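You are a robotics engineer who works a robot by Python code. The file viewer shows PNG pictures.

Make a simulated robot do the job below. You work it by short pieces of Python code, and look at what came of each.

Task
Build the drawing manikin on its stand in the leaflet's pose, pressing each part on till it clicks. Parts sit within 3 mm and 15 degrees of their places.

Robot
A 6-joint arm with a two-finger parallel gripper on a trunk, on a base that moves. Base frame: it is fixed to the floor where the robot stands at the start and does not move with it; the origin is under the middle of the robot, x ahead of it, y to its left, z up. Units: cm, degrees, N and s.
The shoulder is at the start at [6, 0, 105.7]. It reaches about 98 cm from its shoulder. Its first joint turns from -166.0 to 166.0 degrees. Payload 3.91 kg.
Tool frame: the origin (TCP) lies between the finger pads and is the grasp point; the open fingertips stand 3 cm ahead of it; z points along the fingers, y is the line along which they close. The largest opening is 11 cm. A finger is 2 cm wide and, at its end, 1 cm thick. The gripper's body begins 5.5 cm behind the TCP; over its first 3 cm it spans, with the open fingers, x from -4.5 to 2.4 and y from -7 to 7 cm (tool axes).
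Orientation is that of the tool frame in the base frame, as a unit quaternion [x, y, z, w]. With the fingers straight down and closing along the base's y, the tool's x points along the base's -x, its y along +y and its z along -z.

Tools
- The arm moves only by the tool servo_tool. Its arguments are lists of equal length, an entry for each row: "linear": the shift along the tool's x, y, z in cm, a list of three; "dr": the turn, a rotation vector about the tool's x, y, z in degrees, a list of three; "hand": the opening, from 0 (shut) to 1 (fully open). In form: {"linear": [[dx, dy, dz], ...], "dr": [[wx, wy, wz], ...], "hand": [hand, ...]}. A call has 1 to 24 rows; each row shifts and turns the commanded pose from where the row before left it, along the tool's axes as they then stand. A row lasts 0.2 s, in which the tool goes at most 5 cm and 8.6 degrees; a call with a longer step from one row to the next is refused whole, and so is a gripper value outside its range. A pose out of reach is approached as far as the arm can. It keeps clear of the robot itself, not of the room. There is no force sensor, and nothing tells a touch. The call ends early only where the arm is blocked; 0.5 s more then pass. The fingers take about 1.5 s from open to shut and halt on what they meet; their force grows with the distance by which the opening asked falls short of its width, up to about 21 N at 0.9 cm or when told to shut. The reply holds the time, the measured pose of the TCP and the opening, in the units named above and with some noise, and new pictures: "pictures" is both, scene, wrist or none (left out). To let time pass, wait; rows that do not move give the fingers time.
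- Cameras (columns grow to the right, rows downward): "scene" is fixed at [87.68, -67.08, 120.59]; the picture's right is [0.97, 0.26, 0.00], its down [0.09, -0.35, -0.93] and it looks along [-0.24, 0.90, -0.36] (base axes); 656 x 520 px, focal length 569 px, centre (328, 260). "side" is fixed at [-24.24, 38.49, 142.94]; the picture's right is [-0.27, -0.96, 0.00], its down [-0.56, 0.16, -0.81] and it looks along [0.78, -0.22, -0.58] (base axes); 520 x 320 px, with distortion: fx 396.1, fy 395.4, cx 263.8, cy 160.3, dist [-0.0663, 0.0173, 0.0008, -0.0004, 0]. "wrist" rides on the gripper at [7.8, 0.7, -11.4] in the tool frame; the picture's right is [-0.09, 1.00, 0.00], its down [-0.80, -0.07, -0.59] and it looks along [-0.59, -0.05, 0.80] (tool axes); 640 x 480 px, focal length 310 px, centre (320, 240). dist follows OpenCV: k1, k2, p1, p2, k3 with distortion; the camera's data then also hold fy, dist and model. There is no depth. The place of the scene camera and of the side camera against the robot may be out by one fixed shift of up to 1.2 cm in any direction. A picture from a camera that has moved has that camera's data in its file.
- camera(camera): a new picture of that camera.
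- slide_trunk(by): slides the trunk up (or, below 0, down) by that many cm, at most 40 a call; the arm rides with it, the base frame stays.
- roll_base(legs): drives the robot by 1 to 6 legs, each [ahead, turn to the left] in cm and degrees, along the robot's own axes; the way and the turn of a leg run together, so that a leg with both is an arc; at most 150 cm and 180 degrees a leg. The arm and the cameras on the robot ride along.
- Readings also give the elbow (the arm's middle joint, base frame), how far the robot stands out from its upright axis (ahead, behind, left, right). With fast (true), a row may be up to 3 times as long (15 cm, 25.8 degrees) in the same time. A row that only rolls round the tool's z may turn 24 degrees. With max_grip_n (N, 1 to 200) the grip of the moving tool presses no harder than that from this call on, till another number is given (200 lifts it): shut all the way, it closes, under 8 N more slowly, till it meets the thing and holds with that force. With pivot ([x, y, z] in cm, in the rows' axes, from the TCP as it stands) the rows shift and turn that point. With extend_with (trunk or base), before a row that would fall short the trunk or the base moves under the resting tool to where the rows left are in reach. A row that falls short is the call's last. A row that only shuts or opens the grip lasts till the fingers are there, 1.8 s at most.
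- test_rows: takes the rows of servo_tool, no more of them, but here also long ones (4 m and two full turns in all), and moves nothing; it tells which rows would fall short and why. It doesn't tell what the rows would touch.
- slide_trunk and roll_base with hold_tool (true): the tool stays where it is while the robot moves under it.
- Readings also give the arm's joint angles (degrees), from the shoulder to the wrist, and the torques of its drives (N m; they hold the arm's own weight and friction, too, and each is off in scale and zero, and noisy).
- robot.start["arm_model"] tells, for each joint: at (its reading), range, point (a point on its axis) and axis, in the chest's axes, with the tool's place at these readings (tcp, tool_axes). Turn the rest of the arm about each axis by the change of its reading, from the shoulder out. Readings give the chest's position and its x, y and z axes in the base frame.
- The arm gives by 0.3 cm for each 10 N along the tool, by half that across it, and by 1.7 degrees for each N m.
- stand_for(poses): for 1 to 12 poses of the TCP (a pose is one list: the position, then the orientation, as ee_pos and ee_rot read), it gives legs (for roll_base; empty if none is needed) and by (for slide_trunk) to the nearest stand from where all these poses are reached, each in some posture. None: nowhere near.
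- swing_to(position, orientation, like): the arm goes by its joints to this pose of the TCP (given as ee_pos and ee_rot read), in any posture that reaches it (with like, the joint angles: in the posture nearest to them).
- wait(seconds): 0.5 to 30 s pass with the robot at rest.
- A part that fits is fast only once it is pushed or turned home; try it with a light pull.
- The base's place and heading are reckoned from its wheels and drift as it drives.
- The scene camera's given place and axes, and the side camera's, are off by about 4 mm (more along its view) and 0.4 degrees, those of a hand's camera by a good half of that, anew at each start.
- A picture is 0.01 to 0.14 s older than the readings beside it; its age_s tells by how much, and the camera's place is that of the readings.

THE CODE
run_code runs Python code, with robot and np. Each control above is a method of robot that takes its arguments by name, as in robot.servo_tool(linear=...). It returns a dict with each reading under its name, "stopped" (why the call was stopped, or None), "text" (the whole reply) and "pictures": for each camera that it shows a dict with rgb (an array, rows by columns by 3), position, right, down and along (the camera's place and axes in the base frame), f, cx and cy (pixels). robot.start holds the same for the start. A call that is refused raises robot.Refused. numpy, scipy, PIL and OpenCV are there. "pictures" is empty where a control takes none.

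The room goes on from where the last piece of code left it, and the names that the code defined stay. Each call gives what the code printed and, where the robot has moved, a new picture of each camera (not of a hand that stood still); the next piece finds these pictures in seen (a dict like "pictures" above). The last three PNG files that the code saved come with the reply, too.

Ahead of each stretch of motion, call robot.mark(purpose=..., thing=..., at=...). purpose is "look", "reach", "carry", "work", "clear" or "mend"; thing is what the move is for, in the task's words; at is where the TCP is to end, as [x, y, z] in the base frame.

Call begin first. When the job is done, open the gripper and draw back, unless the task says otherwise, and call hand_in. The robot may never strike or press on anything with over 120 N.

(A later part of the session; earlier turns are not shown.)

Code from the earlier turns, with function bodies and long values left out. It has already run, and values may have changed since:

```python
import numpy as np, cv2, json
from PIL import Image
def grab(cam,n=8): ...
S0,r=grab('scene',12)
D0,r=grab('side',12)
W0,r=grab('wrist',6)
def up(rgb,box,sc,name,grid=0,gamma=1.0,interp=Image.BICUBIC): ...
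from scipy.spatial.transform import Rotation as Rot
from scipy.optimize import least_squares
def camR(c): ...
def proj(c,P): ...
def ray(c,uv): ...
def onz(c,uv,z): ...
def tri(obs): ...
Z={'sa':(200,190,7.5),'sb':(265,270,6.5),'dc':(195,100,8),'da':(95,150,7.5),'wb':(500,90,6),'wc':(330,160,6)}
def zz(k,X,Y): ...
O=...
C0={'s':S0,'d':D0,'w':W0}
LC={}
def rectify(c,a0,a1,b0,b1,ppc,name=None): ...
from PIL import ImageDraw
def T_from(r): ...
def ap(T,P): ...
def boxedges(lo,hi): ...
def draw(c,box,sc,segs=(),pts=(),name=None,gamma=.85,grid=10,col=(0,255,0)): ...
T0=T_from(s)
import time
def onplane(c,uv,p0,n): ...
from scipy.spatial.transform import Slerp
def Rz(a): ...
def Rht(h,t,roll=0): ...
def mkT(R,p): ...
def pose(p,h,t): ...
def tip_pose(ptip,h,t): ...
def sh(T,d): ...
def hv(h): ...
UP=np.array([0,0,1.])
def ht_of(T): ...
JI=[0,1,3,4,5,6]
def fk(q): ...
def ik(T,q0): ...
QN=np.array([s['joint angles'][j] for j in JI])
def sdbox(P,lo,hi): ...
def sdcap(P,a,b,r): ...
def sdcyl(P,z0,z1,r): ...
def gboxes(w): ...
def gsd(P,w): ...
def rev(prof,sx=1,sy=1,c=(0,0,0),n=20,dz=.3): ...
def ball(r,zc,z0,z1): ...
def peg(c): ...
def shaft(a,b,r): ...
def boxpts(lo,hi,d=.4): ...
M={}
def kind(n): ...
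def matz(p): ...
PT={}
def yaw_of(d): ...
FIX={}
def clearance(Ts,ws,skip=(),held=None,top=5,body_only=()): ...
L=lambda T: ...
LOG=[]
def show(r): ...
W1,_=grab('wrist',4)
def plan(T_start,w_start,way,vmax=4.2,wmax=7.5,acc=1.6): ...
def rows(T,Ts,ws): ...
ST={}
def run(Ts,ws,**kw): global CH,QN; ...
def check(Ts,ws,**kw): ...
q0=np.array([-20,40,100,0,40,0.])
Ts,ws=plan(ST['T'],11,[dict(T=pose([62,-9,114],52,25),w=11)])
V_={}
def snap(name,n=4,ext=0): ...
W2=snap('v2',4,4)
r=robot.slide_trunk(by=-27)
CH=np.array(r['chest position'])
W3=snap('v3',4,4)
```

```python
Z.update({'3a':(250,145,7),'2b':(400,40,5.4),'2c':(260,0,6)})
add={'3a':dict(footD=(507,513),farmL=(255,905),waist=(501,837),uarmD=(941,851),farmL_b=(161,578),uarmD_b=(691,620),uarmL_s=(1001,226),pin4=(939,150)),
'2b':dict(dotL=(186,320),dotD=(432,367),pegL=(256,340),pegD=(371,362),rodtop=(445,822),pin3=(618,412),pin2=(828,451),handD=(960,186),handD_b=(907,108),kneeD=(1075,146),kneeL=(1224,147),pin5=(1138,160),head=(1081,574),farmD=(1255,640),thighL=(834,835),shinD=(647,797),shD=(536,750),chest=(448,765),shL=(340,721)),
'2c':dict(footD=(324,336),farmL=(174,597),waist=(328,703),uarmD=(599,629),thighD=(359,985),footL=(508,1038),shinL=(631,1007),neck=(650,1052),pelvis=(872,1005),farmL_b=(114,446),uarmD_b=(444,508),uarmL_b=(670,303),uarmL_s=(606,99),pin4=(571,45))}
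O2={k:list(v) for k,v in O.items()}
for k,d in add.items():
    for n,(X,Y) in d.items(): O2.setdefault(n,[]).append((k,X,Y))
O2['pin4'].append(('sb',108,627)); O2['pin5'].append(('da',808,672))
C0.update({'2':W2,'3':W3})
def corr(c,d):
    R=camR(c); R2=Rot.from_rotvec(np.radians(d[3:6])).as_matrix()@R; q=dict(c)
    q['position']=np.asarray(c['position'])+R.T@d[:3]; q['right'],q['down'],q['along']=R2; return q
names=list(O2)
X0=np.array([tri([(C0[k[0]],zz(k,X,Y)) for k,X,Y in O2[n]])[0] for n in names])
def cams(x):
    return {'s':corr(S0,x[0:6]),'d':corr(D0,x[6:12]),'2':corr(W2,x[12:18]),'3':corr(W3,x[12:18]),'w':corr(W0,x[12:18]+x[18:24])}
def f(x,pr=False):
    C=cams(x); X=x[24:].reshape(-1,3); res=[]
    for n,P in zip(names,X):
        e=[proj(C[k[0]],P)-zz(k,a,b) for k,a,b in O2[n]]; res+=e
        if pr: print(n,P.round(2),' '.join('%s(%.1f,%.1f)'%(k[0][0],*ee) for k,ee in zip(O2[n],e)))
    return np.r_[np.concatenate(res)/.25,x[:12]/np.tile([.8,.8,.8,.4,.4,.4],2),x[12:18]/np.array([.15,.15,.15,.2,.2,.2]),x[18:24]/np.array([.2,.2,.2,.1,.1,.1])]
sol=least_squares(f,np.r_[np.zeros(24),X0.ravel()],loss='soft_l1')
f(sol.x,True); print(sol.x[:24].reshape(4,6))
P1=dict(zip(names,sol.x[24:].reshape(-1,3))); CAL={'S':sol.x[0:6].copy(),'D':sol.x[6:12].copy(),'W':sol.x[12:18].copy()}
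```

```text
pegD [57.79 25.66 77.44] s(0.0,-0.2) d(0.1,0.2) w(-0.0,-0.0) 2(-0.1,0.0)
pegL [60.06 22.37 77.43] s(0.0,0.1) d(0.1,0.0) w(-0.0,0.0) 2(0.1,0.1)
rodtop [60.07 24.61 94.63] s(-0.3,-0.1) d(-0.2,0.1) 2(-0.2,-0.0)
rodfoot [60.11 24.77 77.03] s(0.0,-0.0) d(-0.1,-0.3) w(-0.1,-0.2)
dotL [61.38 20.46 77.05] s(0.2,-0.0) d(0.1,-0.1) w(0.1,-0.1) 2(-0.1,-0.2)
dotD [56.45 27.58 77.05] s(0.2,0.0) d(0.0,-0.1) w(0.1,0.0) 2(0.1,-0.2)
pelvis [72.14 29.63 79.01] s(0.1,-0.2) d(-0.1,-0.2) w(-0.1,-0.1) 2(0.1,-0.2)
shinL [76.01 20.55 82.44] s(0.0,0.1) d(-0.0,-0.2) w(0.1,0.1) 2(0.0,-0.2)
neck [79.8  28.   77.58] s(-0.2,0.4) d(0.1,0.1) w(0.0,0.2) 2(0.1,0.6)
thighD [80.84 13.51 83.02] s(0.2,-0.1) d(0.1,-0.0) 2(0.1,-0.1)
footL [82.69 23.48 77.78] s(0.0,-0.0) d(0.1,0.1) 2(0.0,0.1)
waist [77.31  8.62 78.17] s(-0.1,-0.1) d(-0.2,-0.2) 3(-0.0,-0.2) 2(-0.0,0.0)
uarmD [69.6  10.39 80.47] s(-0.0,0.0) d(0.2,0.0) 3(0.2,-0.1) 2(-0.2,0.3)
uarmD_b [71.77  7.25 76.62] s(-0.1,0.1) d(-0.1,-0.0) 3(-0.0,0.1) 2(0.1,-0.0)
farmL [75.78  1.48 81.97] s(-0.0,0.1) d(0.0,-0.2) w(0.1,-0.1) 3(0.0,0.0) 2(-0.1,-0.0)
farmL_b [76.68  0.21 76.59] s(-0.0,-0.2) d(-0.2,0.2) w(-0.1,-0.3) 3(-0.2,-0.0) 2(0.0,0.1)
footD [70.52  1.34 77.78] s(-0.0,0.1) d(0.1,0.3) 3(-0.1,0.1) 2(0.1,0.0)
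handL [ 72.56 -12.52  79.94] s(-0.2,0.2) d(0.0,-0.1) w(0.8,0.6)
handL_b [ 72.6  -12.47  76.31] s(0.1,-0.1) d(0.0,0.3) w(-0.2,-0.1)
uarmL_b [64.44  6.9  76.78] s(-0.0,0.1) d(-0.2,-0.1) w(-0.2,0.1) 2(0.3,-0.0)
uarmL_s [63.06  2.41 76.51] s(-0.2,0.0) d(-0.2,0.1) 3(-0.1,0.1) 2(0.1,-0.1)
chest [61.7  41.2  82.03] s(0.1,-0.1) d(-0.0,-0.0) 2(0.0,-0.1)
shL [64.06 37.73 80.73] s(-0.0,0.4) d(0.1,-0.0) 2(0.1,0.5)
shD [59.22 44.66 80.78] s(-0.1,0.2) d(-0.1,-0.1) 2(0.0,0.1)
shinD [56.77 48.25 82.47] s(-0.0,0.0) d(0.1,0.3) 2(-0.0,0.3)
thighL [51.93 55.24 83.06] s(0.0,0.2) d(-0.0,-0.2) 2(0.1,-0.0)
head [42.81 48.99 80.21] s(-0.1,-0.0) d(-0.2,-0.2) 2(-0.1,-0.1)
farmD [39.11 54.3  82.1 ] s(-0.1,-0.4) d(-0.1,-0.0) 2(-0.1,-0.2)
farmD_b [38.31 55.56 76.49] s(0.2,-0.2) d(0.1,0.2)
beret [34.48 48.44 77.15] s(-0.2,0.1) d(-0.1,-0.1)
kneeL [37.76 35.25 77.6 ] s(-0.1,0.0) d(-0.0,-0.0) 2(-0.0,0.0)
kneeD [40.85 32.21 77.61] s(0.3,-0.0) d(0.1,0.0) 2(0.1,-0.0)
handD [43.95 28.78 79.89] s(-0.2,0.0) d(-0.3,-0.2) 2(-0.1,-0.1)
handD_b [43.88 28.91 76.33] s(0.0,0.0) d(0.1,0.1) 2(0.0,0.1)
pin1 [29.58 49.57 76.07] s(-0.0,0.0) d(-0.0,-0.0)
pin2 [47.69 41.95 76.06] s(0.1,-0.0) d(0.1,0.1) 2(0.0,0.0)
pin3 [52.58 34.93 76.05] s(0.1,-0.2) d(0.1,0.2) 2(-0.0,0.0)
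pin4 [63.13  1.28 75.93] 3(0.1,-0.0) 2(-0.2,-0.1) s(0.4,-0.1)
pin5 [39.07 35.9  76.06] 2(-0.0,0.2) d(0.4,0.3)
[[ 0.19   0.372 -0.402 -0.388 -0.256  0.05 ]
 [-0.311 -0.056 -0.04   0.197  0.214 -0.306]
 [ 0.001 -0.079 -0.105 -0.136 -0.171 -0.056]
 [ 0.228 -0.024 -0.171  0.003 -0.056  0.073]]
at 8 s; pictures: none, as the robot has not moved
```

```python
from scipy.spatial import ConvexHull
from scipy.interpolate import PchipInterpolator
from scipy import ndimage as ndi
NA=40; AA=np.arange(NA)*2*np.pi/NA; KN=np.array([0,.1,.25,.5,.75,.9,1]); ZS=np.array([0,.05,.1,.17,.25,.37,.5,.63,.75,.83,.9,.95,1])
PW=np.array([PchipInterpolator(KN,np.eye(7)[i])(ZS) for i in range(7)])
def revp(p,pre,H,c=(0,0,0),sx=1,ex=2):
    r=PchipInterpolator(KN,[p[pre+str(i)] for i in range(7)])(ZS)
    cx=np.sign(np.cos(AA))*np.abs(np.cos(AA))**(2/ex); sy=np.sign(np.sin(AA))*np.abs(np.sin(AA))**(2/ex)
    return np.stack([sx*np.outer(r,cx),np.outer(r,sy),np.outer(ZS*H,np.ones(NA))],-1).reshape(-1,3)+np.array(c,float)
def rings(zr,c=(0,0,0),n=24):
    a=np.arange(n)*2*np.pi/n
    return np.concatenate([np.stack([r*np.cos(a),r*np.sin(a),np.full(n,z)],-1) for z,r in zr])+np.array(c,float)
def pegp(c):
    g=SH['peg']; return rings([(0,g['r']),(g['h']-.1,g['r']),(g['h'],g['r']-.08)],c)
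def corners(lo,hi): return np.array([[x,y,z] for x in(lo[0],hi[0]) for y in(lo[1],hi[1]) for z in(lo[2],hi[2])],float)
def pr(pre,v): return {pre+str(i):x for i,x in enumerate(v)}
SH={'peg':dict(r=.25,h=.62),
'foot':dict(H=2.0,**pr('r',[.9,.93,.94,.94,.85,.68,.5]),L=3.5,wt=.45,wm=.9,xm=2.5,wb=.7,ht=.6,hb=1.1),
'shin':dict(H=6.55,**pr('r',[.7,.8,.92,1.08,1.15,1.05,.75])),
'knee':dict(H=1.7,**pr('r',[.6,.78,.95,1.02,.92,.74,.55])),
'thigh':dict(H=7.1,**pr('r',[.82,.92,1.06,1.25,1.35,1.24,.85])),
'pelvis':dict(H=3.1,sx=1.5,ex=2.5,**pr('r',[1.8,1.95,2.05,2.05,1.9,1.65,1.4])),
'waist':dict(H=2.4,**pr('r',[.9,1.25,1.55,1.7,1.52,1.2,.8])),
'chest':dict(H=6.1,sx=1.35,ex=2.1,**pr('r',[1.1,1.3,1.55,1.9,1.95,1.65,1.0]),sh=4.22,hs=4.85,ts=.9,ws=.85,ls=5.1),
'neck':dict(H=1.75,r=.75),
'head':dict(H=4.25,sx=1.0,**pr('r',[.8,1.08,1.4,1.7,1.65,1.3,.8])),
'beret':dict(H=1.15,**pr('r',[1.6,1.9,2.1,2.0,1.55,1.0,.4]),hn=.45),
'uarm':dict(H=2.0,**pr('r',[.6,.76,.93,1.0,.9,.72,.5]),dx=3.8,Ht=4.75,H2=1.5,**pr('q',[.45,.62,.8,.87,.8,.64,.48]),s0=.5,s1=.78,s2=.5),
'farm':dict(H=2.0,**pr('r',[.6,.76,.93,1.0,.9,.72,.5]),dx=1.5,Ht=6.2,H2=1.5,**pr('q',[.45,.62,.8,.87,.8,.64,.48]),s0=.55,s1=.75,s2=.5),
'hand':dict(H=1.6,**pr('r',[.5,.68,.82,.88,.8,.62,.45]),z0=1.3,Ht=4.4,sx=1.5,dx=0.0,**pr('q',[.35,.48,.6,.68,.58,.42,.28])),
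'pin':dict(r=.31,h=.62),
'stand':dict(R=6.5,t=1.3,hip=2.0,back=1.4,rr=.28,Hr=17.2,dot=4.33,rd=.6)}
def prims(k):
    p=SH[k]
    if k in('shin','knee','thigh','waist'): return {'b':revp(p,'r',p['H']),'peg':pegp((0,0,p['H']))}
    if k=='neck': return {'b':rings([(0,p['r']),(p['H'],p['r'])],n=32),'peg':pegp((0,0,p['H']))}
    if k=='head': return {'b':revp(p,'r',p['H'],sx=p['sx']),'peg':pegp((0,0,p['H']))}
    if k=='pelvis': return {'b':revp(p,'r',p['H'],sx=p['sx'],ex=p['ex']),'peg':pegp((0,0,p['H']))}
    if k=='beret': return {'b':revp(p,'r',p['H']),'peg':rings([(p['H'],.15),(p['H']+p['hn'],.15)],n=12)}
    if k=='foot':
        toe=np.array([[x,sg*w,z] for x,w in((.3,p['wb']),(p['xm'],p['wm']),(p['L'],p['wt'])) for sg in(1,-1) for z in(0,p['hb']+(p['ht']-p['hb'])*x/p['L'])])
        return {'b':revp(p,'r',p['H']),'toe':toe,'peg':pegp((0,0,p['H']))}
    if k=='chest':
        return {'b':revp(p,'r',p['H'],sx=p['sx'],ex=p['ex']),'blk':corners((-p['ls'],-p['ws'],p['hs']-p['ts']),(p['ls'],p['ws'],p['hs'])),'peg':pegp((0,0,p['H'])),'pegL':pegp((p['sh'],0,p['hs'])),'pegD':pegp((-p['sh'],0,p['hs']))}
    if k in('uarm','farm'):
        a=np.array([0,0,p['H']/2]);b=np.array([p['dx'],0,p['Ht']-p['H2']/2]);L=np.linalg.norm(b-a);ang=np.arctan2(p['dx'],b[2]-a[2])
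        t=np.linspace(0,1,7); rr=p['s0']*(1-t)*(1-2*t)+4*p['s1']*t*(1-t)+p['s2']*t*(2*t-1)
        sp=rings(list(zip(.7+t*(L-1.3),rr)))@Rot.from_euler('y',ang).as_matrix().T+a
        return {'b':revp(p,'r',p['H']),'sh':sp,'b2':revp(p,'q',p['H2'],c=(p['dx'],0,p['Ht']-p['H2'])),'peg':pegp((p['dx'],0,p['Ht']))}
    if k=='hand':
        q=revp(p,'q',p['Ht']-p['z0'],c=(0,0,p['z0']),sx=p['sx']); q[:,0]+=p['dx']*(q[:,2]-p['z0'])/3
        return {'b':revp(p,'r',p['H']),'pad':q}
    if k=='pin': return {'b':rings([(0,p['r']),(p['h']-.15,p['r']),(p['h'],p['r']-.1)])}
    if k=='stand':  # origin: top of the plate between the pegs; x toward the light side, y to the back
        return {'disc':rings([(-p['t'],p['R']),(0,p['R'])],n=90),'pegL':pegp((p['hip'],0,0)),'pegD':pegp((-p['hip'],0,0)),'rod':rings([(0,p['rr']),(p['Hr'],p['rr'])],(0,p['back'],0)),
        'dotL':rings([(.0,p['rd']),(.02,p['rd'])],(p['dot'],0,0)),'dotD':rings([(.0,p['rd']),(.02,p['rd'])],(-p['dot'],0,0))}
def camT(c): return mkT(camR(c).T,c['position'])
HE_LOG=[(camT(W0),T0),(camT(W1),T_from(LOG[0][1]))]+[(camT(V_[k]['W']),T_from(V_[k]['r'])) for k in V_]
def he_given():
    D=np.array([np.linalg.inv(T)@C for C,T in HE_LOG]); return mkT(Rot.from_matrix(D[:,:3,:3]).mean().as_matrix(),D[:,:3,3].mean(0)),D[:,:3,3].std(0)
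HEG=he_given()[0]
def tool_of(W): return camT(W)@np.linalg.inv(HEG)
INST={}
def mkview(c,key,scene,Tt=None,w=11,name=''):
    img=np.asarray(c['rgb'],np.float32)
    return dict(c=c,key=key,scene=dict(scene),Tt=Tt,w=w,d=np.zeros(6),name=name,co=[ndi.spline_filter(img[...,i],3,output=np.float32) for i in range(3)])
def vcam(v): return corr(v['c'],CAL[v['key']]+v['d'])
_pc={}
def pcache(k):
    key=(k,tuple(SH[k].values()),tuple(SH['peg'].values()))
    if key not in _pc:
        if len(_pc)>400: _pc.clear()
        _pc[key]={'P':prims(k),'eq':{}}
    return _pc[key]
def eqs(k,nm):
    e=pcache(k)
    if nm not in e['eq']: e['eq'][nm]=np.unique(ConvexHull(e['P'][nm]).equations.round(4),axis=0)
    return e['eq'][nm]
def seg_hit(eq,o,P,m):
    f0=eq[:,:3]@o+eq[:,3]-m; f1=P@eq[:,:3].T+eq[:,3]-m; den=f1-f0; t=-f0/np.where(np.abs(den)<1e-9,1e-9,den)
    tin=np.where(den<0,t,0).max(1); tout=np.where(den>=0,t,1).min(1)
    return np.maximum(tin,0)<np.minimum(tout,1)
def boxeq(lo,hi): return np.array([np.r_[np.eye(3)[i],-hi[i]] for i in range(3)]+[np.r_[-np.eye(3)[i],lo[i]] for i in range(3)])
def contour(v,iid,step=1.5):
    c=vcam(v);I=INST[iid];T=I['T'];out=[];o=np.asarray(c['position']);Hh,Ww=v['co'][0].shape
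    if (T[:3,3]-o)@c['along']<4: return []
    for nm,Vv in pcache(I['k'])['P'].items():
        if nm in I.get('off',()): continue
        Pw=ap(T,Vv)
        if ((Pw-o)@c['along']).min()<2: continue
        uv=proj(c,Pw)
        if uv[:,0].max()<0 or uv[:,0].min()>Ww or uv[:,1].max()<0 or uv[:,1].min()>Hh: continue
        h=ConvexHull(uv).vertices; a=h;b=np.roll(h,-1); L=np.linalg.norm(uv[b]-uv[a],axis=1); cs=np.r_[0,np.cumsum(L)]
        n=max(8,int(cs[-1]/(step*(2 if nm in('disc','rod') else 1)))); sv=(np.arange(n)+.5)*cs[-1]/n; e=np.searchsorted(cs,sv)-1; t=(sv-cs[e])/L[e]
        ia,ib=a[e],b[e]; tg=(uv[ib]-uv[ia])/L[e][:,None]; nr=np.stack([tg[:,1],-tg[:,0]],-1)
        P=Pw[ia]*(1-t[:,None])+Pw[ib]*t[:,None]; q=proj(c,P)
        ok=(q[:,0]>4)&(q[:,0]<Ww-4)&(q[:,1]>4)&(q[:,1]<Hh-4); px=np.linalg.norm(P.mean(0)-o)/c['f']
        if nm=='rod': ok&=np.abs(tg@((uv[-1]-uv[23])/np.linalg.norm(uv[-1]-uv[23])))>.98
        if v['Tt'] is not None:
            Ti=np.linalg.inv(v['Tt']); bx=list(gboxes(v['w']).values())
            if v['key']!='W': bx+=[((-5,-5,-30),(5,5,-10)),((6,-1.7,-15),(11,3,-10))]
            else: ok&=q[:,1]<290-(q[:,0]-110)*.052-3
            for lo,hi in bx: ok&=~seg_hit(boxeq(lo,hi),ap(Ti,o),ap(Ti,P),1.3*px)
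        lo2,hi2=q.min(0)-3,q.max(0)+3
        for j in set(v['scene'].values())|{iid}:
            J=INST[j];Ti=np.linalg.inv(J['T'])
            if (J['T'][:3,3]-o)@c['along']<4: continue
            if np.linalg.norm(np.cross(J['T'][:3,3]-o,(P.mean(0)-o)/np.linalg.norm(P.mean(0)-o)))>(30 if 'stand' in(J['k'],I['k']) else 14): continue
            for nm2,V2 in pcache(J['k'])['P'].items():
                if (j==iid and nm2==nm) or nm2[:3]=='dot' or not ok.any(): continue
                u2=proj(c,ap(J['T'],V2[::3] if len(V2)>100 else V2))
                if (u2.min(0)>hi2).any() or (u2.max(0)<lo2).any(): continue
                m=-.03 if (j==iid and nm[:3] in('peg','dot') and nm2!='rod') or nm2=='disc' else 1.0*px
                ok[ok]&=~seg_hit(eqs(J['k'],nm2),ap(Ti,o),ap(Ti,P[ok]),m)
        if 'mask' in v: ok&=v['mask'](q)
        if ok.any(): out.append(dict(nm=nm,ia=ia[ok],ib=ib[ok],t=t[ok],n=nr[ok],q=q[ok],P=P[ok]))
    return out
def edges(v,q,n,rng):
    ss=np.arange(-rng-1.25,rng+1.26,.25); tg=np.stack([-n[:,1],n[:,0]],-1)
    pts=q[:,None,None,:]+ss[None,:,None,None]*n[:,None,None,:]+np.array([-.5,.5])[None,None,:,None]*tg[:,None,None,:]-.5
    pf=np.stack([ndi.map_coordinates(co,[pts[...,1],pts[...,0]],order=3,prefilter=False,mode='nearest').mean(-1) for co in v['co']],-1)
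    g=ndi.gaussian_filter1d(pf,1.6,axis=1,order=1,mode='nearest')*4
    G=np.sqrt(.3*(g.mean(-1))**2+(g[...,0]-g[...,2])**2*.6+(g[...,1]-.5*(g[...,0]+g[...,2]))**2*.6)
    pk=(G[:,1:-1]>=G[:,:-2])&(G[:,1:-1]>G[:,2:])&(np.abs(ss[1:-1])<=rng)
    sc=np.where(pk,G[:,1:-1]*np.exp(-.5*(ss[1:-1]/(rng*.8))**2),0); i=sc.argmax(1)+1; k=np.arange(len(q))
    a,b,c_=G[k,i-1],G[k,i],G[k,i+1]; d=ss[i]+.25*.5*(a-c_)/np.minimum(a-2*b+c_,-1e-6)
    return d,np.where(sc.max(1)>0,np.clip((b-3)/10,0,1),0)
def dproj(c,P,n):
    return np.stack([((proj(c,P+e*.01)-proj(c,P-e*.01))*n).sum(-1)/.02 for e in np.eye(3)],-1)
DOF={'x':0,'y':1,'z':2,'rx':3,'ry':4,'rz':5}
def fit(views,free,shape=(),cal=(),viewsig=None,rngs=(3,2,1.5,1.2,1.2),use=None,extra=None,verbose=True,sig=.35,shsig=.15):
    """free: {instance:{dof:sigma}} (world axes about the instance's origin; cm, degrees)"""
    idx={};pri=[]
    def addp(key,sg): idx[key]=len(pri);pri.append(sg)
    for i,d in free.items():
        for k,sg in d.items(): addp(('I',i,DOF[k]),sg)
    for k in shape:
        k,only=(k,None) if isinstance(k,str) else k
        for nm in (only or SH[k]): addp(('S',k,nm),shsig)
    for k in cal:
        for j in range(6): addp(('C',k,j),([.2]*3+[.25]*3 if k=='W' else [.8]*3+[.4]*3)[j])
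    if viewsig:
        for vi,v in enumerate(views):
            if v['key']=='W':
                for j in range(6): addp(('V',vi,j),v.get('sig',viewsig)[j//3])
    pri=np.array(pri,float);N=len(pri);tot=np.zeros(N)
    for key,j in idx.items():
        if key[0]=='C': tot[j]=CAL[key[1]][key[2]]
        if key[0]=='V': tot[j]=views[key[1]]['d'][key[2]]
    for rng in rngs:
        Js=[];rs=[];wt=[];stat={};dV={}
        for key in idx:
            if key[0]=='S':
                for k in ([key[1]] if key[1]!='peg' else [k for k in SH if k!='peg']):
                    A=pcache(k)['P']; o_=SH[key[1]][key[2]]; SH[key[1]][key[2]]=o_+.01; B=prims(k); SH[key[1]][key[2]]=o_
                    dV.setdefault(k,[]).append((idx[key],{nm:(B[nm]-A[nm])/.01 for nm in A}))
        for vi,v in enumerate(views):
            c=vcam(v);Rc=camR(c)
            for iid in set(v['scene'].values()):
                if iid not in (use or free): continue
                I=INST[iid]
                for cc in contour(v,iid):
                    d,w=edges(v,cc['q'],cc['n'],rng); g=dproj(c,cc['P'],cc['n']); J=np.zeros((len(d),N))
                    Jp=np.c_[g,np.cross(cc['P']-I['T'][:3,3],g)*np.pi/180]
                    for ow in (iid,I.get('parent')):
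                        if ow is None: continue
                        if ow!=iid: Jp=np.c_[g,np.cross(cc['P']-INST[ow]['T'][:3,3],g)*np.pi/180]
                        for j in range(6):
                            if ('I',ow,j) in idx: J[:,idx['I',ow,j]]=Jp[:,j]
                    for j,D in dV.get(I['k'],[]):
                        D=D[cc['nm']]; J[:,j]=(((D[cc['ia']]*(1-cc['t'][:,None])+D[cc['ib']]*cc['t'][:,None])@I['T'][:3,:3].T)*g).sum(-1)
                    gc=g@Rc.T; Jc=np.c_[-gc,np.cross((cc['P']-c['position'])@Rc.T,gc)*np.pi/180]
                    for j in range(6):
                        if ('C',v['key'],j) in idx: J[:,idx['C',v['key'],j]]=Jc[:,j]
                        if ('V',vi,j) in idx: J[:,idx['V',vi,j]]=Jc[:,j]
                    Js.append(J);rs.append(d);wt.append(w*(.4 if cc['nm'] in('toe','sh','blk','pad') else 1)); stat.setdefault((vi,iid),[]).append(d[w>.2])
        if not Js: print('nothing seen');return
        J=np.concatenate(Js);r=np.concatenate(rs);w=np.concatenate(wt);x=np.zeros(N)
        Ae,be=extra(idx,N) if extra else (np.zeros((0,N)),np.zeros(0))
        for it in range(8):
            e=r-J@x; cc_=max(.3,rng*.9/(1+it*.5)*.6); ww=w/(1+(e/cc_)**2)/sig**2/3
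            A=(J*ww[:,None]).T@J+np.diag(1/pri**2)+Ae.T@Ae; x=np.linalg.solve(A,J.T@(ww*r)-tot/pri**2+Ae.T@be)
        tot+=x
        for i in free:
            d=np.array([x[idx['I',i,j]] if ('I',i,j) in idx else 0 for j in range(6)]);T=INST[i]['T']
            Tn=mkT(Rot.from_rotvec(d[3:],degrees=True).as_matrix()@T[:3,:3],T[:3,3]+d[:3]); INST[i]['T']=Tn
            for ch in INST.values():
                if ch.get('parent')==i: ch['T']=Tn@np.linalg.inv(T)@ch['T']
        for key,j in idx.items():
            if key[0]=='S': SH[key[1]][key[2]]+=x[j]
            if key[0]=='C': CAL[key[1]][key[2]]+=x[j]
            if key[0]=='V': views[key[1]]['d'][key[2]]+=x[j]
    sd=np.sqrt(np.diag(np.linalg.inv(A)))
    if verbose:
        for i in free:
            T=INST[i]['T']; print(i,T[:3,3],'yaw %.1f'%yaw_of(T[:3,0]),'lean',np.degrees(T[:2,2]).round(1),'sd',np.array([sd[idx['I',i,DOF[k]]] for k in free[i]]).round(2),
              ' '.join('%s:%d/%.2f'%(views[vi]['name'],len(np.concatenate(a)),np.median(np.abs(np.concatenate(a))) if len(np.concatenate(a)) else 0) for (vi,j),a in stat.items() if j==i) if verbose>1 or len(views)<5 else '')
    return idx,sd
def overlay(v,ids,size=420,pad=10,box=None,gamma=.8,rot=True):
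    c=vcam(v); cs=[cc for i in ids for cc in contour(v,i)]
    if box is None:
        uv=np.concatenate([proj(c,ap(INST[i]['T'],np.concatenate(list(pcache(INST[i]['k'])['P'].values())))) for i in ids]); lo=uv.min(0)-pad;hi=uv.max(0)+pad
        box=(int(lo[0]),int(lo[1]),int(hi[0])+1,int(hi[1])+1)
    sc=size/(box[3]-box[1]); im=up(v['c']['rgb'],box,sc,None,gamma=gamma); d=ImageDraw.Draw(im)
    for cc in cs:
        for x,y in (cc['q']-box[:2])*sc: d.rectangle([x-1,y-1,x,y],fill=(0,255,0))
    if rot and v['key']=='W': im=im.rotate(180)
    return im
def sheet(ims,name,W=1300):
    x=y=0;hh=0;pos=[]
    for im in ims:
        if x+im.width>W and x>0: x=0;y+=hh+2;hh=0
        pos.append((x,y));x+=im.width+2;hh=max(hh,im.height)
    o=Image.new('RGB',(max(p[0]+i.width for p,i in zip(pos,ims)),y+hh))
    for im,p in zip(ims,pos): o.paste(im,p)
    o.save(name)
MATZ=75.65
for n in PT:
    p=P1.get(n+'_b',P1.get(n)).copy(); p[2]=MATZ+(p[1]-25)*.004
    y={'footL':-80,'footD':-116,'pelvis':25,'chest':-55,'handL':125,'handD':0}.get(n,0)
    if kind(n) in('uarm','farm') and n!='uarmL': y=yaw_of(P1[n]-P1[n+'_b'])
    INST[n]=dict(k=kind(n),T=mkT(Rz(y),p))
ez=hv(-53);ex=hv(-143);INST['uarmL']['T']=mkT(np.stack([ex,np.cross(ez,ex),ez],1),P1['uarmL_b']-1.0*ez)
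for k in range(1,6): INST['pin%d'%k]=dict(k='pin',T=mkT(np.eye(3),P1['pin%d'%k]-.32*UP))
INST['stand']=dict(k='stand',T=mkT(Rz(yaw_of(P1['dotL']-P1['dotD'])),(P1['dotL']+P1['dotD'])/2))
NOW={n:n for n in INST}
VIEWS=[mkview(S0,'S',NOW,name='S0'),mkview(D0,'D',NOW,name='D0'),mkview(W1,'W',NOW,tool_of(W1),name='W1'),mkview(W2,'W',NOW,tool_of(W2),name='W2'),mkview(W3,'W',NOW,tool_of(W3),name='W3')]
t=time.time()
sheet([overlay(VIEWS[0],list(NOW),box=(200,195,450,445),size=1100)],'a.png')
sheet([overlay(VIEWS[3],list(NOW),box=(260,0,640,205),size=700)],'b.png')
print(time.time()-t)
```

```text
2.6056292057037354
at 8 s; pictures: a.png, b.png
```

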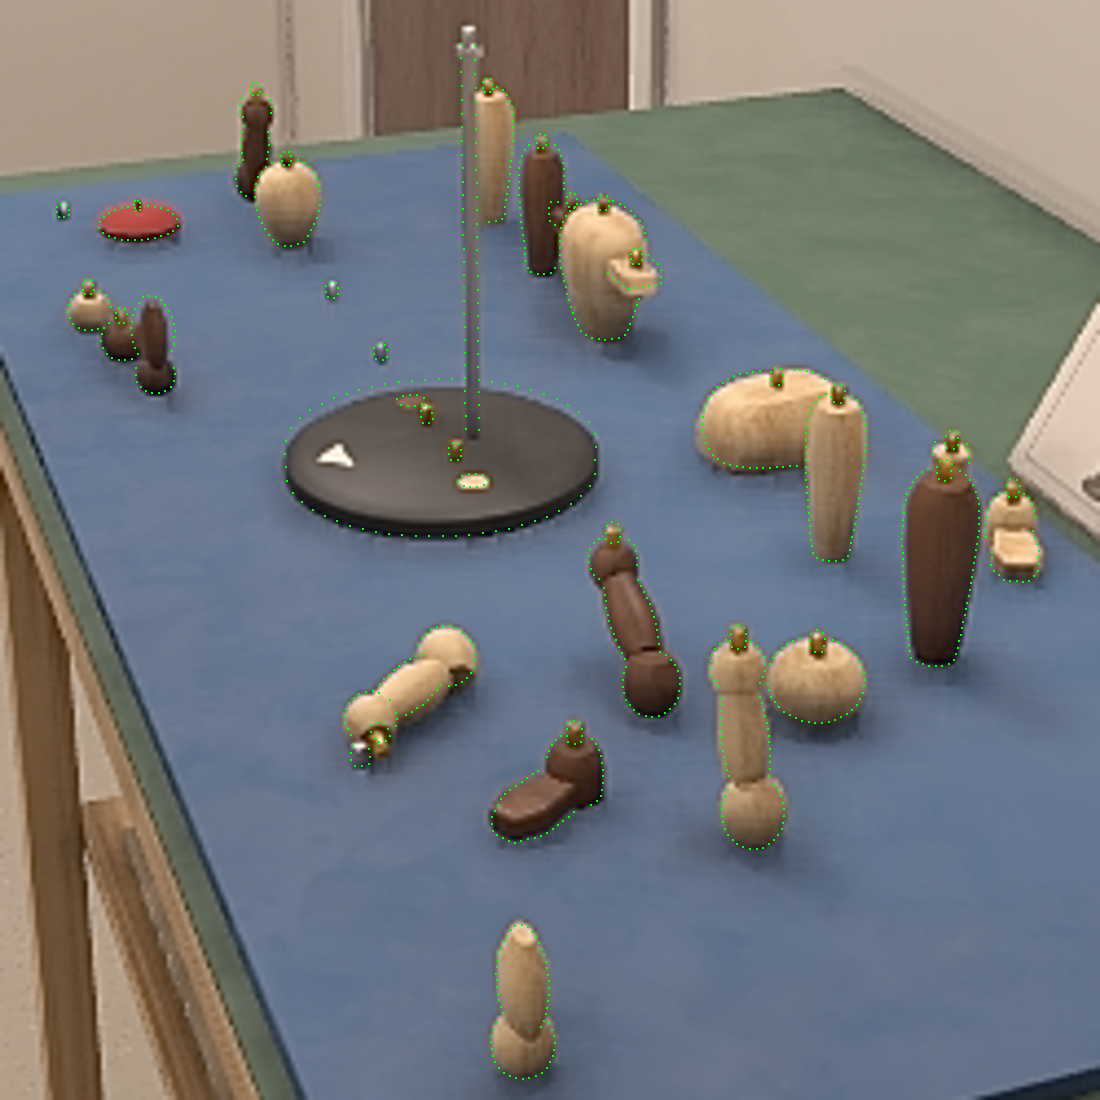

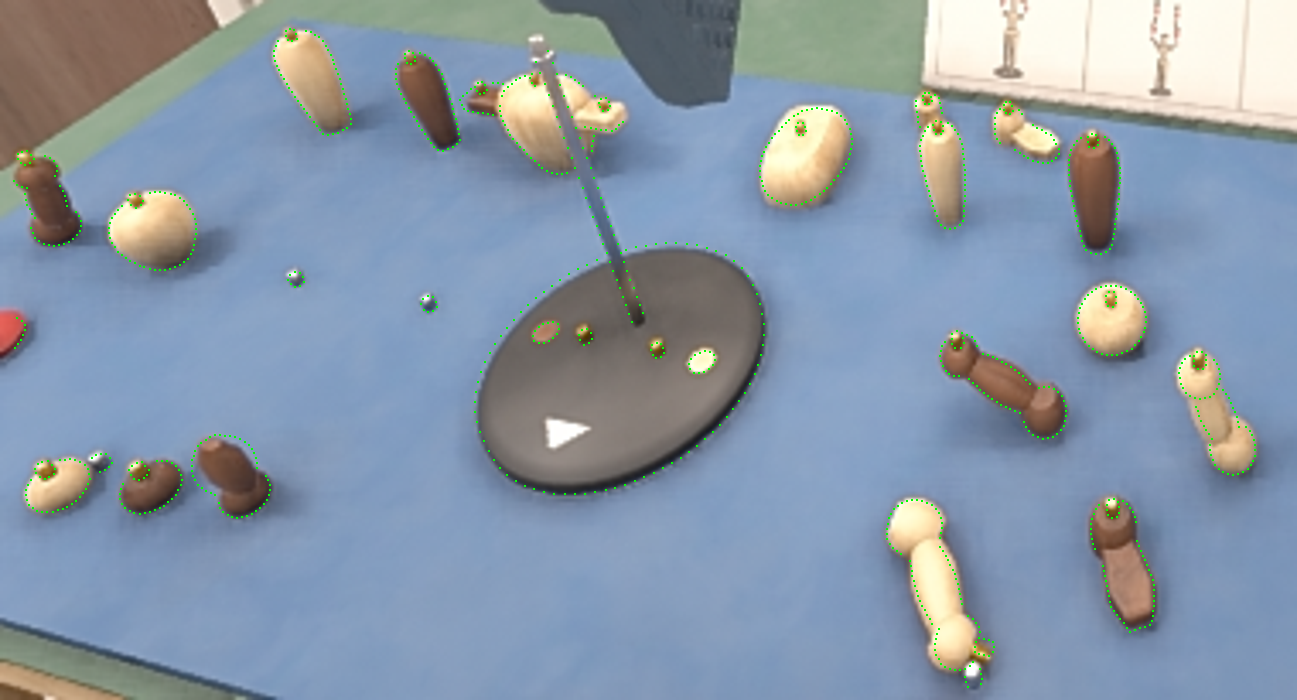

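```python
_prims0=prims
SH['stand'].update(R2=5.6,t2=.5)
def prims(k):
    d=_prims0(k)
    if k=='stand':
        p=SH[k]; d['disc']=rings([(-p['t'],p['R']),(-p['t2'],p['R']),(0,p['R2'])],n=90)
    return d
_pc.clear()
INST['handD']['T'][:3,:3]=Rz(110)
STANDING=[n for n in NOW if n not in('uarmL','stand')]
def flat(idx,N):
    A=[];b=[]
    for n in STANDING[1:]:
        if ('I',n,2) not in idx: continue
        a=np.zeros(N);a[idx['I',n,2]]=1;a[idx['I',STANDING[0],2]]=-1;A.append(a/.02);b.append((INST[STANDING[0]]['T'][2,3]-INST[n]['T'][2,3])/.02)
    return np.array(A),np.array(b)
def freeall():
    F={}
    for n in STANDING+['stand']:
        F[n]=dict(x=1,y=1,z=1)
        if INST[n]['k'] in('foot','pelvis','chest','uarm','farm','hand','stand'): F[n]['rz']=20
    F['uarmL']=dict(x=1,y=1,z=1,rx=10,ry=10,rz=10); return F
t=time.time()
idx,sd=fit(VIEWS,freeall(),shape=[k for k in SH if k!='head']+[('head',['H']+['r%d'%i for i in range(7)])],cal='SDW',viewsig=(.03,.03),extra=flat,verbose=2,rngs=(2.5,1.5,1.2,1.2))
print(time.time()-t); print(CAL); print([v['d'] for v in VIEWS if v['key']=='W'])
for k in SH: print(k,{a:round(float(b),2) for a,b in SH[k].items()})
```

```text
footL [82.54  23.353 75.572] yaw -76.9 lean [0. 0.] sd [0.09 0.12 0.13 1.31] S0:38/0.19 D0:16/0.05 W1:51/0.11 W2:37/0.11
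footD [70.381  1.164 75.575] yaw -115.8 lean [0. 0.] sd [0.06 0.09 0.13 0.58] S0:56/0.15 D0:28/0.27 W1:8/0.16 W2:64/0.11 W3:81/0.14
shinL [75.87  20.437 75.573] yaw 0.0 lean [0. 0.] sd [0.07 0.11 0.13] S0:64/0.13 D0:27/0.05 W1:69/0.09 W2:52/0.10 W3:7/0.09
shinD [56.622 48.143 75.568] yaw 0.0 lean [0. 0.] sd [0.11 0.12 0.13] S0:40/0.18 D0:39/0.14 W2:51/0.20
kneeL [37.601 35.011 75.574] yaw 0.0 lean [0. 0.] sd [0.09 0.1  0.13] S0:22/0.12 D0:24/0.16 W2:41/0.13
kneeD [40.693 32.001 75.568] yaw 0.0 lean [0. 0.] sd [0.08 0.1  0.13] S0:18/0.13 D0:23/0.11 W2:41/0.10
thighL [51.722 55.182 75.574] yaw 0.0 lean [0. 0.] sd [0.12 0.13 0.13] S0:32/0.10 D0:48/0.08 W2:57/0.13
thighD [80.768 13.4   75.571] yaw 0.0 lean [0. 0.] sd [0.07 0.11 0.13] S0:75/0.09 D0:38/0.16 W1:4/0.30 W2:60/0.07 W3:13/0.05
pelvis [71.972 29.49  75.566] yaw 42.6 lean [0. 0.] sd [0.08 0.11 0.13 0.98] S0:50/0.14 D0:48/0.08 W1:65/0.14 W2:67/0.13 W3:10/0.11
waist [77.181  8.455 75.57 ] yaw 0.0 lean [0. 0.] sd [0.07 0.1  0.13] S0:47/0.11 D0:21/0.19 W2:51/0.11 W3:61/0.10
chest [61.504 41.086 75.568] yaw -55.3 lean [0. 0.] sd [0.09 0.11 0.13 0.44] S0:82/0.16 D0:75/0.10 W2:83/0.12
neck [79.61  27.855 75.569] yaw 0.0 lean [0. 0.] sd [0.09 0.12 0.13] S0:16/0.22 D0:18/0.20 W1:30/0.16 W2:18/0.07
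head [42.636 48.823 75.572] yaw 0.0 lean [0. 0.] sd [0.11 0.12 0.13] S0:40/0.14 D0:40/0.09 W2:56/0.11
beret [34.31  48.303 75.583] yaw 0.0 lean [0. 0.] sd [0.11 0.12 0.13] S0:34/0.20 D0:47/0.11 W2:8/0.19
uarmD [71.68   7.119 75.579] yaw 125.6 lean [0. 0.] sd [0.07 0.1  0.13 0.55] S0:70/0.10 D0:27/0.11 W1:72/0.08 W2:69/0.12 W3:100/0.17
farmL [76.547  0.08  75.571] yaw 125.2 lean [0. 0.] sd [0.07 0.1  0.13 1.16] S0:74/0.14 D0:28/0.20 W2:60/0.09 W3:77/0.09
farmD [38.076 55.421 75.568] yaw -56.0 lean [0. 0.] sd [0.12 0.13 0.13 1.35] S0:32/0.16 D0:42/0.17 W2:47/0.17
handL [ 72.472 -12.585  75.571] yaw 123.7 lean [0. 0.] sd [0.08 0.1  0.13 2.47] S0:57/0.11 D0:17/0.10 W1:34/0.12 W3:98/0.09
handD [43.754 28.68  75.569] yaw 119.4 lean [0. 0.] sd [0.08 0.1  0.13 4.81] S0:32/0.14 D0:26/0.26 W2:47/0.14
pin1 [29.301 49.4   75.573] yaw 0.0 lean [0. 0.] sd [0.13 0.14 0.13] S0:8/0.20 D0:8/0.11
pin2 [47.527 41.798 75.573] yaw 0.0 lean [0. 0.] sd [0.1  0.12 0.13] S0:8/0.14 D0:8/0.08 W2:10/0.17 W3:14/0.12
pin3 [52.422 34.74  75.574] yaw 0.0 lean [0. 0.] sd [0.09 0.11 0.13] S0:8/0.19 D0:8/0.19 W2:10/0.13 W3:14/0.10
pin4 [63.006  1.044 75.574] yaw 0.0 lean [0. 0.] sd [0.06 0.09 0.13] S0:10/0.25 D0:3/0.01 W1:8/0.35 W2:6/0.23 W3:19/0.18
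pin5 [38.861 35.716 75.572] yaw 0.0 lean [0. 0.] sd [0.1  0.12 0.13] D0:1/1.06 W2:9/0.10
stand [58.779 23.842 76.993] yaw -55.3 lean [0. 0.] sd [0.07 0.09 0.13 0.28] S0:149/0.11 D0:108/0.15 W1:102/0.10 W2:181/0.11 W3:66/0.15
uarmL [63.753  7.459 76.731] yaw -143.1 lean [ 34.4 -45.8] sd [0.06 0.09 0.13 0.56 2.08 0.49] S0:58/0.19 D0:30/0.21 W1:72/0.11 W2:80/0.14 W3:109/0.17
14.330872297286987
{'S': array([ 0.097,  0.419, -0.52 , -0.384, -0.195,  0.09 ]), 'D': array([ 0.03 , -0.426, -0.354,  0.428,  0.283, -0.098]), 'W': array([-0.043, -0.206, -0.248, -0.156, -0.222,  0.022])}
[array([ 0.007,  0.005, -0.015,  0.008, -0.022,  0.002]), array([ 0.003, -0.016,  0.   , -0.02 ,  0.011, -0.02 ]), array([-0.01 ,  0.006,  0.009,  0.009,  0.008,  0.018])]
peg {'r': 0.28, 'h': 0.7}
foot {'H': 1.84, 'r0': 0.98, 'r1': 0.93, 'r2': 0.99, 'r3': 0.98, 'r4': 0.91, 'r5': 0.79, 'r6': 0.62, 'L': 3.44, 'wt': 0.49, 'wm': 0.93, 'xm': 2.49, 'wb': 0.64, 'ht': 0.67, 'hb': 1.04}
shin {'H': 6.46, 'r0': 0.68, 'r1': 0.78, 'r2': 0.86, 'r3': 1.05, 'r4': 1.14, 'r5': 1.03, 'r6': 0.76}
knee {'H': 1.64, 'r0': 0.63, 'r1': 0.79, 'r2': 0.95, 'r3': 1.04, 'r4': 0.95, 'r5': 0.78, 'r6': 0.56}
thigh {'H': 7.05, 'r0': 0.76, 'r1': 0.92, 'r2': 1.04, 'r3': 1.24, 'r4': 1.35, 'r5': 1.21, 'r6': 0.84}
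pelvis {'H': 3.08, 'sx': 1.58, 'ex': 2.79, 'r0': 1.9, 'r1': 2.06, 'r2': 2.19, 'r3': 2.17, 'r4': 2.0, 'r5': 1.71, 'r6': 1.38}
waist {'H': 2.27, 'r0': 0.89, 'r1': 1.32, 'r2': 1.58, 'r3': 1.7, 'r4': 1.57, 'r5': 1.32, 'r6': 0.84}
chest {'H': 6.04, 'sx': 1.51, 'ex': 2.0, 'r0': 1.02, 'r1': 1.28, 'r2': 1.49, 'r3': 1.86, 'r4': 1.92, 'r5': 1.63, 'r6': 0.95, 'sh': 4.22, 'hs': 4.72, 'ts': 1.03, 'ws': 0.72, 'ls': 4.97}
neck {'H': 1.66, 'r': 0.75}
head {'H': 4.27, 'sx': 1.0, 'r0': 0.78, 'r1': 1.06, 'r2': 1.29, 'r3': 1.7, 'r4': 1.67, 'r5': 1.36, 'r6': 0.84}
beret {'H': 1.35, 'r0': 1.54, 'r1': 1.89, 'r2': 2.04, 'r3': 2.18, 'r4': 1.66, 'r5': 1.0, 'r6': 0.4, 'hn': 0.37}
uarm {'H': 2.09, 'r0': 0.65, 'r1': 0.83, 'r2': 0.98, 'r3': 1.03, 'r4': 0.89, 'r5': 0.72, 'r6': 0.44, 'dx': 3.76, 'Ht': 4.53, 'H2': 1.55, 'q0': 0.56, 'q1': 0.7, 'q2': 0.82, 'q3': 0.89, 'q4': 0.79, 'q5': 0.62, 'q6': 0.47, 's0': 0.48, 's1': 0.89, 's2': 0.53}
farm {'H': 2.09, 'r0': 0.66, 'r1': 0.81, 'r2': 0.97, 'r3': 1.05, 'r4': 0.95, 'r5': 0.77, 'r6': 0.53, 'dx': 1.52, 'Ht': 6.02, 'H2': 1.58, 'q0': 0.5, 'q1': 0.62, 'q2': 0.81, 'q3': 0.89, 'q4': 0.84, 'q5': 0.7, 'q6': 0.54, 's0': 0.48, 's1': 0.75, 's2': 0.57}
hand {'H': 1.58, 'r0': 0.55, 'r1': 0.69, 'r2': 0.84, 'r3': 0.9, 'r4': 0.81, 'r5': 0.62, 'r6': 0.45, 'z0': 1.3, 'Ht': 4.32, 'sx': 1.74, 'dx': -0.01, 'q0': 0.41, 'q1': 0.47, 'q2': 0.63, 'q3': 0.65, 'q4': 0.58, 'q5': 0.41, 'q6': 0.28}
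pin {'r': 0.3, 'h': 0.75}
stand {'R': 6.59, 't': 1.29, 'hip': 2.01, 'back': 1.41, 'rr': 0.29, 'Hr': 17.2, 'dot': 4.33, 'rd': 0.62, 'R2': 5.75, 't2': 0.56}
at 8 s; pictures: none, as the robot has not moved
```

```python
def fsegs(T,w):
    E=[]
    for k,b in gboxes(w).items():
        if k[:3] in('tip','fin'): E+=boxedges(*b)
    return [(ap(T,a),ap(T,b)) for a,b in E]
Tt=tool_of(W3); c=vcam(VIEWS[4])
a=draw(c,(405,160,505,280),6,fsegs(Tt,10.99),gamma=.5); b=draw(c,(130,175,230,295),6,fsegs(Tt,10.99),gamma=.5)
sheet([b,a],'a.png')
cs=corr(V_['v3']['S'],CAL['S']); cs2=corr(V_['v2']['S'],CAL['S'])
uv=proj(cs2,tool_of(W2)[:3,3]).astype(int)
sheet([draw(cs,(235,310,305,385),8,fsegs(Tt,10.99),gamma=.6),draw(cs2,(uv[0]-45,uv[1]-45,uv[0]+45,uv[1]+45),7,fsegs(tool_of(W2),10.99),gamma=.6)],'b.png')
print(HEG,he_given()[1])
```

```text
[[ -0.088  -0.801  -0.592   7.847]
 [  0.996  -0.071  -0.053   0.735]
 [  0.001  -0.594   0.805 -11.489]
 [  0.      0.      0.      1.   ]] [0.089 0.091 0.026]
at 8 s; pictures: a.png, b.png
```

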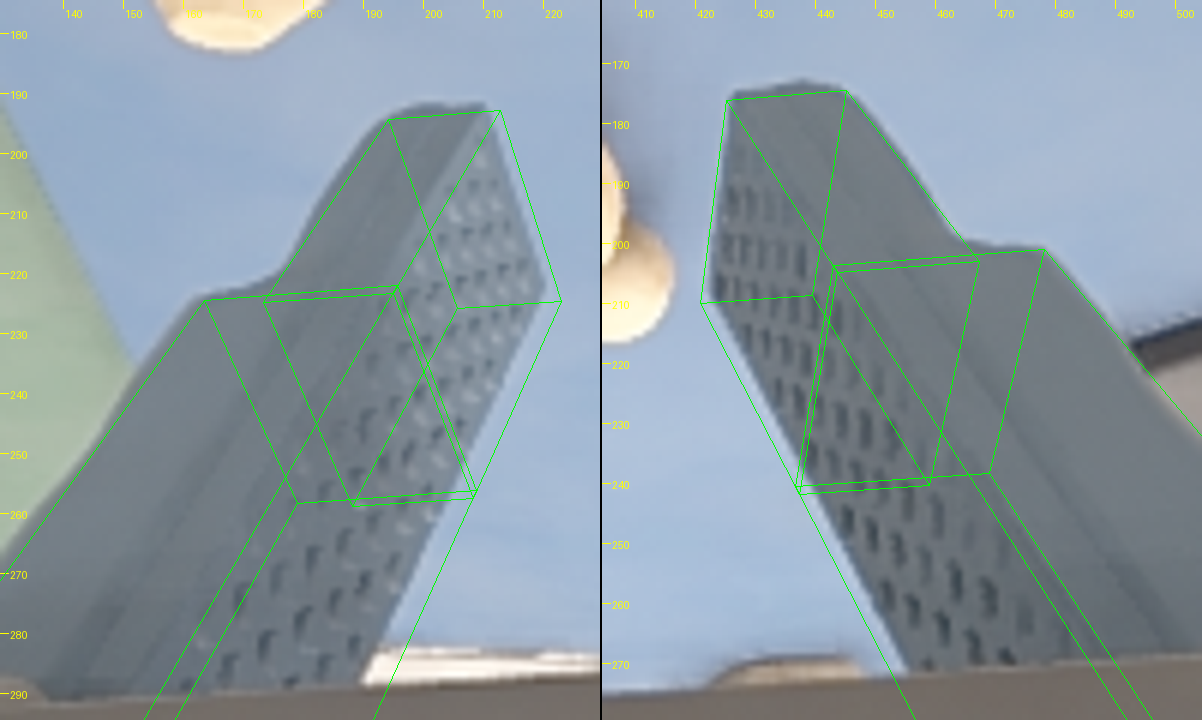

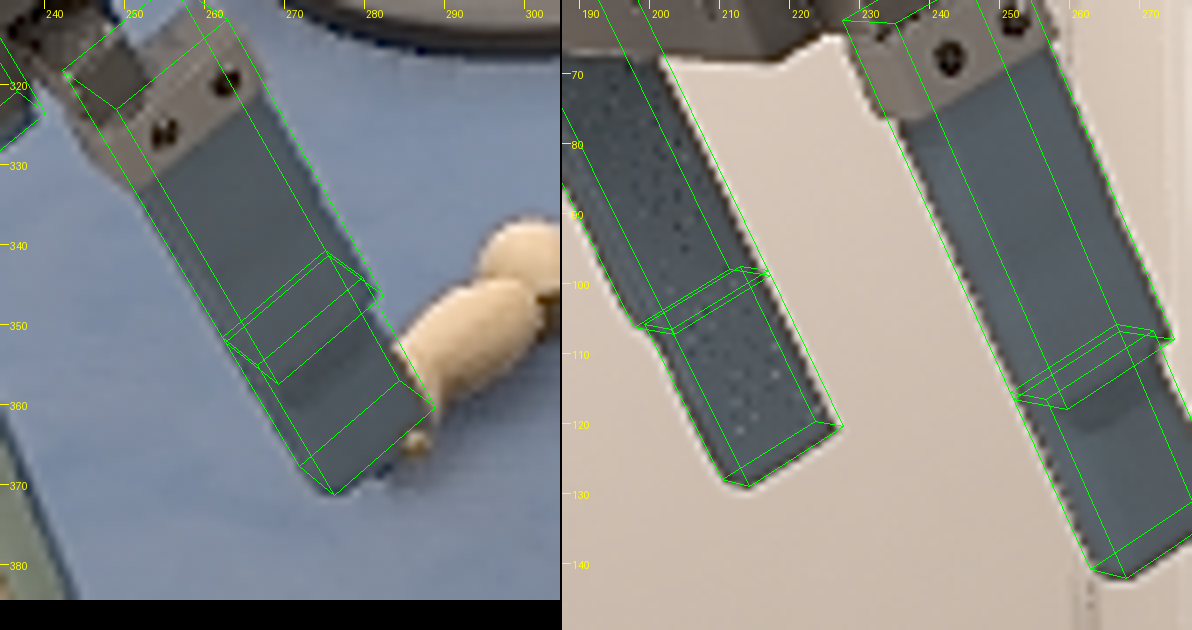

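```python
def sync():
    global MATZ
    for n,i in NOW.items():
        if n in('stand',) or n[:3]=='pin': continue
        PT[n]=INST[i]['T']
    for k in M:
        pts=[]
        for nm,Vv in prims(k).items():
            h=ConvexHull(Vv); tri_=Vv[h.simplices]; pts.append(Vv[h.vertices])
            for a,b in((0,1),(1,2),(2,0)):
                L=np.linalg.norm(tri_[:,a]-tri_[:,b],axis=1)
                for A,B,l in zip(tri_[L>.45,a],tri_[L>.45,b],L[L>.45]): pts.append(np.linspace(A,B,int(l/.3)+2))
        P=np.concatenate(pts); _,ii=np.unique((P/.16).round().astype(int),axis=0,return_index=True); M[k]=P[ii]
    Ts_=INST[NOW['stand']]['T']
    FIX['rod']=ap(Ts_,rev([(0,.29),(16.7,.29),(16.75,.5),(17.2,.5),(17.21,.28),(17.9,.28)],c=(0,SH['stand']['back'],0),n=12,dz=.2))
    FIX['base']=ap(Ts_,np.array([[r*np.cos(a),r*np.sin(a),0] for r in np.arange(0,6.3,.3) for a in np.linspace(0,6.28,int(r*20)+2)]))
    for k in range(1,6): FIX['pin%d'%k]=ap(INST['pin%d'%k]['T'],rev([(0,.3),(.75,.3)],n=10))
    MATZ=INST['pin3']['T'][2,3]
cS,cD=vcam(VIEWS[0]),vcam(VIEWS[1])
LC['TL'],_=tri([(cS,np.array([420+413/4.5,140+76/4.5])),(cD,np.array([60+372/4,194/4]))])
LC['BL'],_=tri([(cS,np.array([425+33/8,200+800/8])),(cD,np.array([60+542/4,565/4]))])
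LC['BR'],_=tri([(cS,np.array([510+720/8,290+1162/8])),(cD,np.array([60+876/4,375/4]))])
ux=LC['BR']-LC['BL']; uy=LC['TL']-LC['BL']
FIX['leaflet']=np.array([LC['BL']+a*ux+b*uy for a in np.linspace(0,1,60) for b in np.linspace(0,1,45)])
sync(); print({k:len(v) for k,v in M.items()},LC)
def look(name,ext=0,n=4,keep=True):
    W,_=grab('wrist',n); r=ST['r']; HE_LOG.append((camT(W),T_from(r))); Tt=tool_of(W)
    vs=[mkview(W,'W',NOW,Tt,max(r['gripper_width'],0),name+'w')]; vs[0]['cmd']=ST['T'].copy()
    if ext:
        vs.append(mkview(grab('scene',ext)[0],'S',NOW,Tt,r['gripper_width'],name+'s'))
    if keep: VIEWS.extend(vs)
    print(name,'tool(cam)-cmd',Tt[:3,3]-ST['T'][:3,3],'rot',Rot.from_matrix(Tt[:3,:3]@ST['T'][:3,:3].T).as_rotvec(degrees=True))
    return vs
def grasp_pose(n,h,t,z,s_=0,c=(0,0,0)):
    return tip_pose(ap(INST[NOW[n]]['T'],c)+z*UP+s_*hv(h),h,t)
h=yaw_of(INST['footD']['T'][:3,0])+180
G=grasp_pose('footD',h,26,.62)
Ts,ws=plan(ST['T'],11,[dict(T=sh(G,[0,0,3.6]),w=4.2)])
check(Ts,ws)
robot.mark(purpose='reach',thing='dark foot',at=list(G[:3,3]))
r=run(Ts,ws,pictures='none'); vs=look('fD',4)
sheet([overlay(vs[0],list(NOW),box=(100,60,640,300),size=570)],'a.png')
```

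```text
{'foot': 644, 'shin': 1107, 'knee': 519, 'thigh': 1402, 'pelvis': 1736, 'waist': 687, 'chest': 2239, 'neck': 373, 'head': 1045, 'beret': 677, 'uarm': 1332, 'farm': 1200, 'hand': 699} {'TL': array([ 94.113,  40.253, 101.542]), 'BL': array([81.679, 31.971, 75.074]), 'BR': array([105.834,  -2.939,  75.167])}
6 rows; ik err 0.00 qend [  9.  20.  98.  30.  58. -88.] max dq [4. 3. 2. 1. 1. 1.] J6 range 58.0 60.0
 clear(12): farmL 1.40 tip-@11; footD 2.41 tip-@11; mat 3.78 tip+@11; uarmL 3.84 tip+@8; pin4 4.39 tip+@8
t 9.3 stopped None pos [69.81 -0.08 82.5 ] h,t,roll [64.349 25.813  0.01 ] w 4.17 q [9.1, 20.0, 97.7, 29.5, 58.0, -88.2] chest [8.86, -0.04, 78.62]
 err pos [ 0.002 -0.06   0.008] rot [-0.165  0.09   0.188] tq [0.6, -17.66, -7.46, 0.58, -0.34, -0.09]
fD tool(cam)-cmd [-0.017  0.02   0.065] rot [-0.045  0.084  0.045]
at 9 s; pictures: scene, wrist, side, a.png
```

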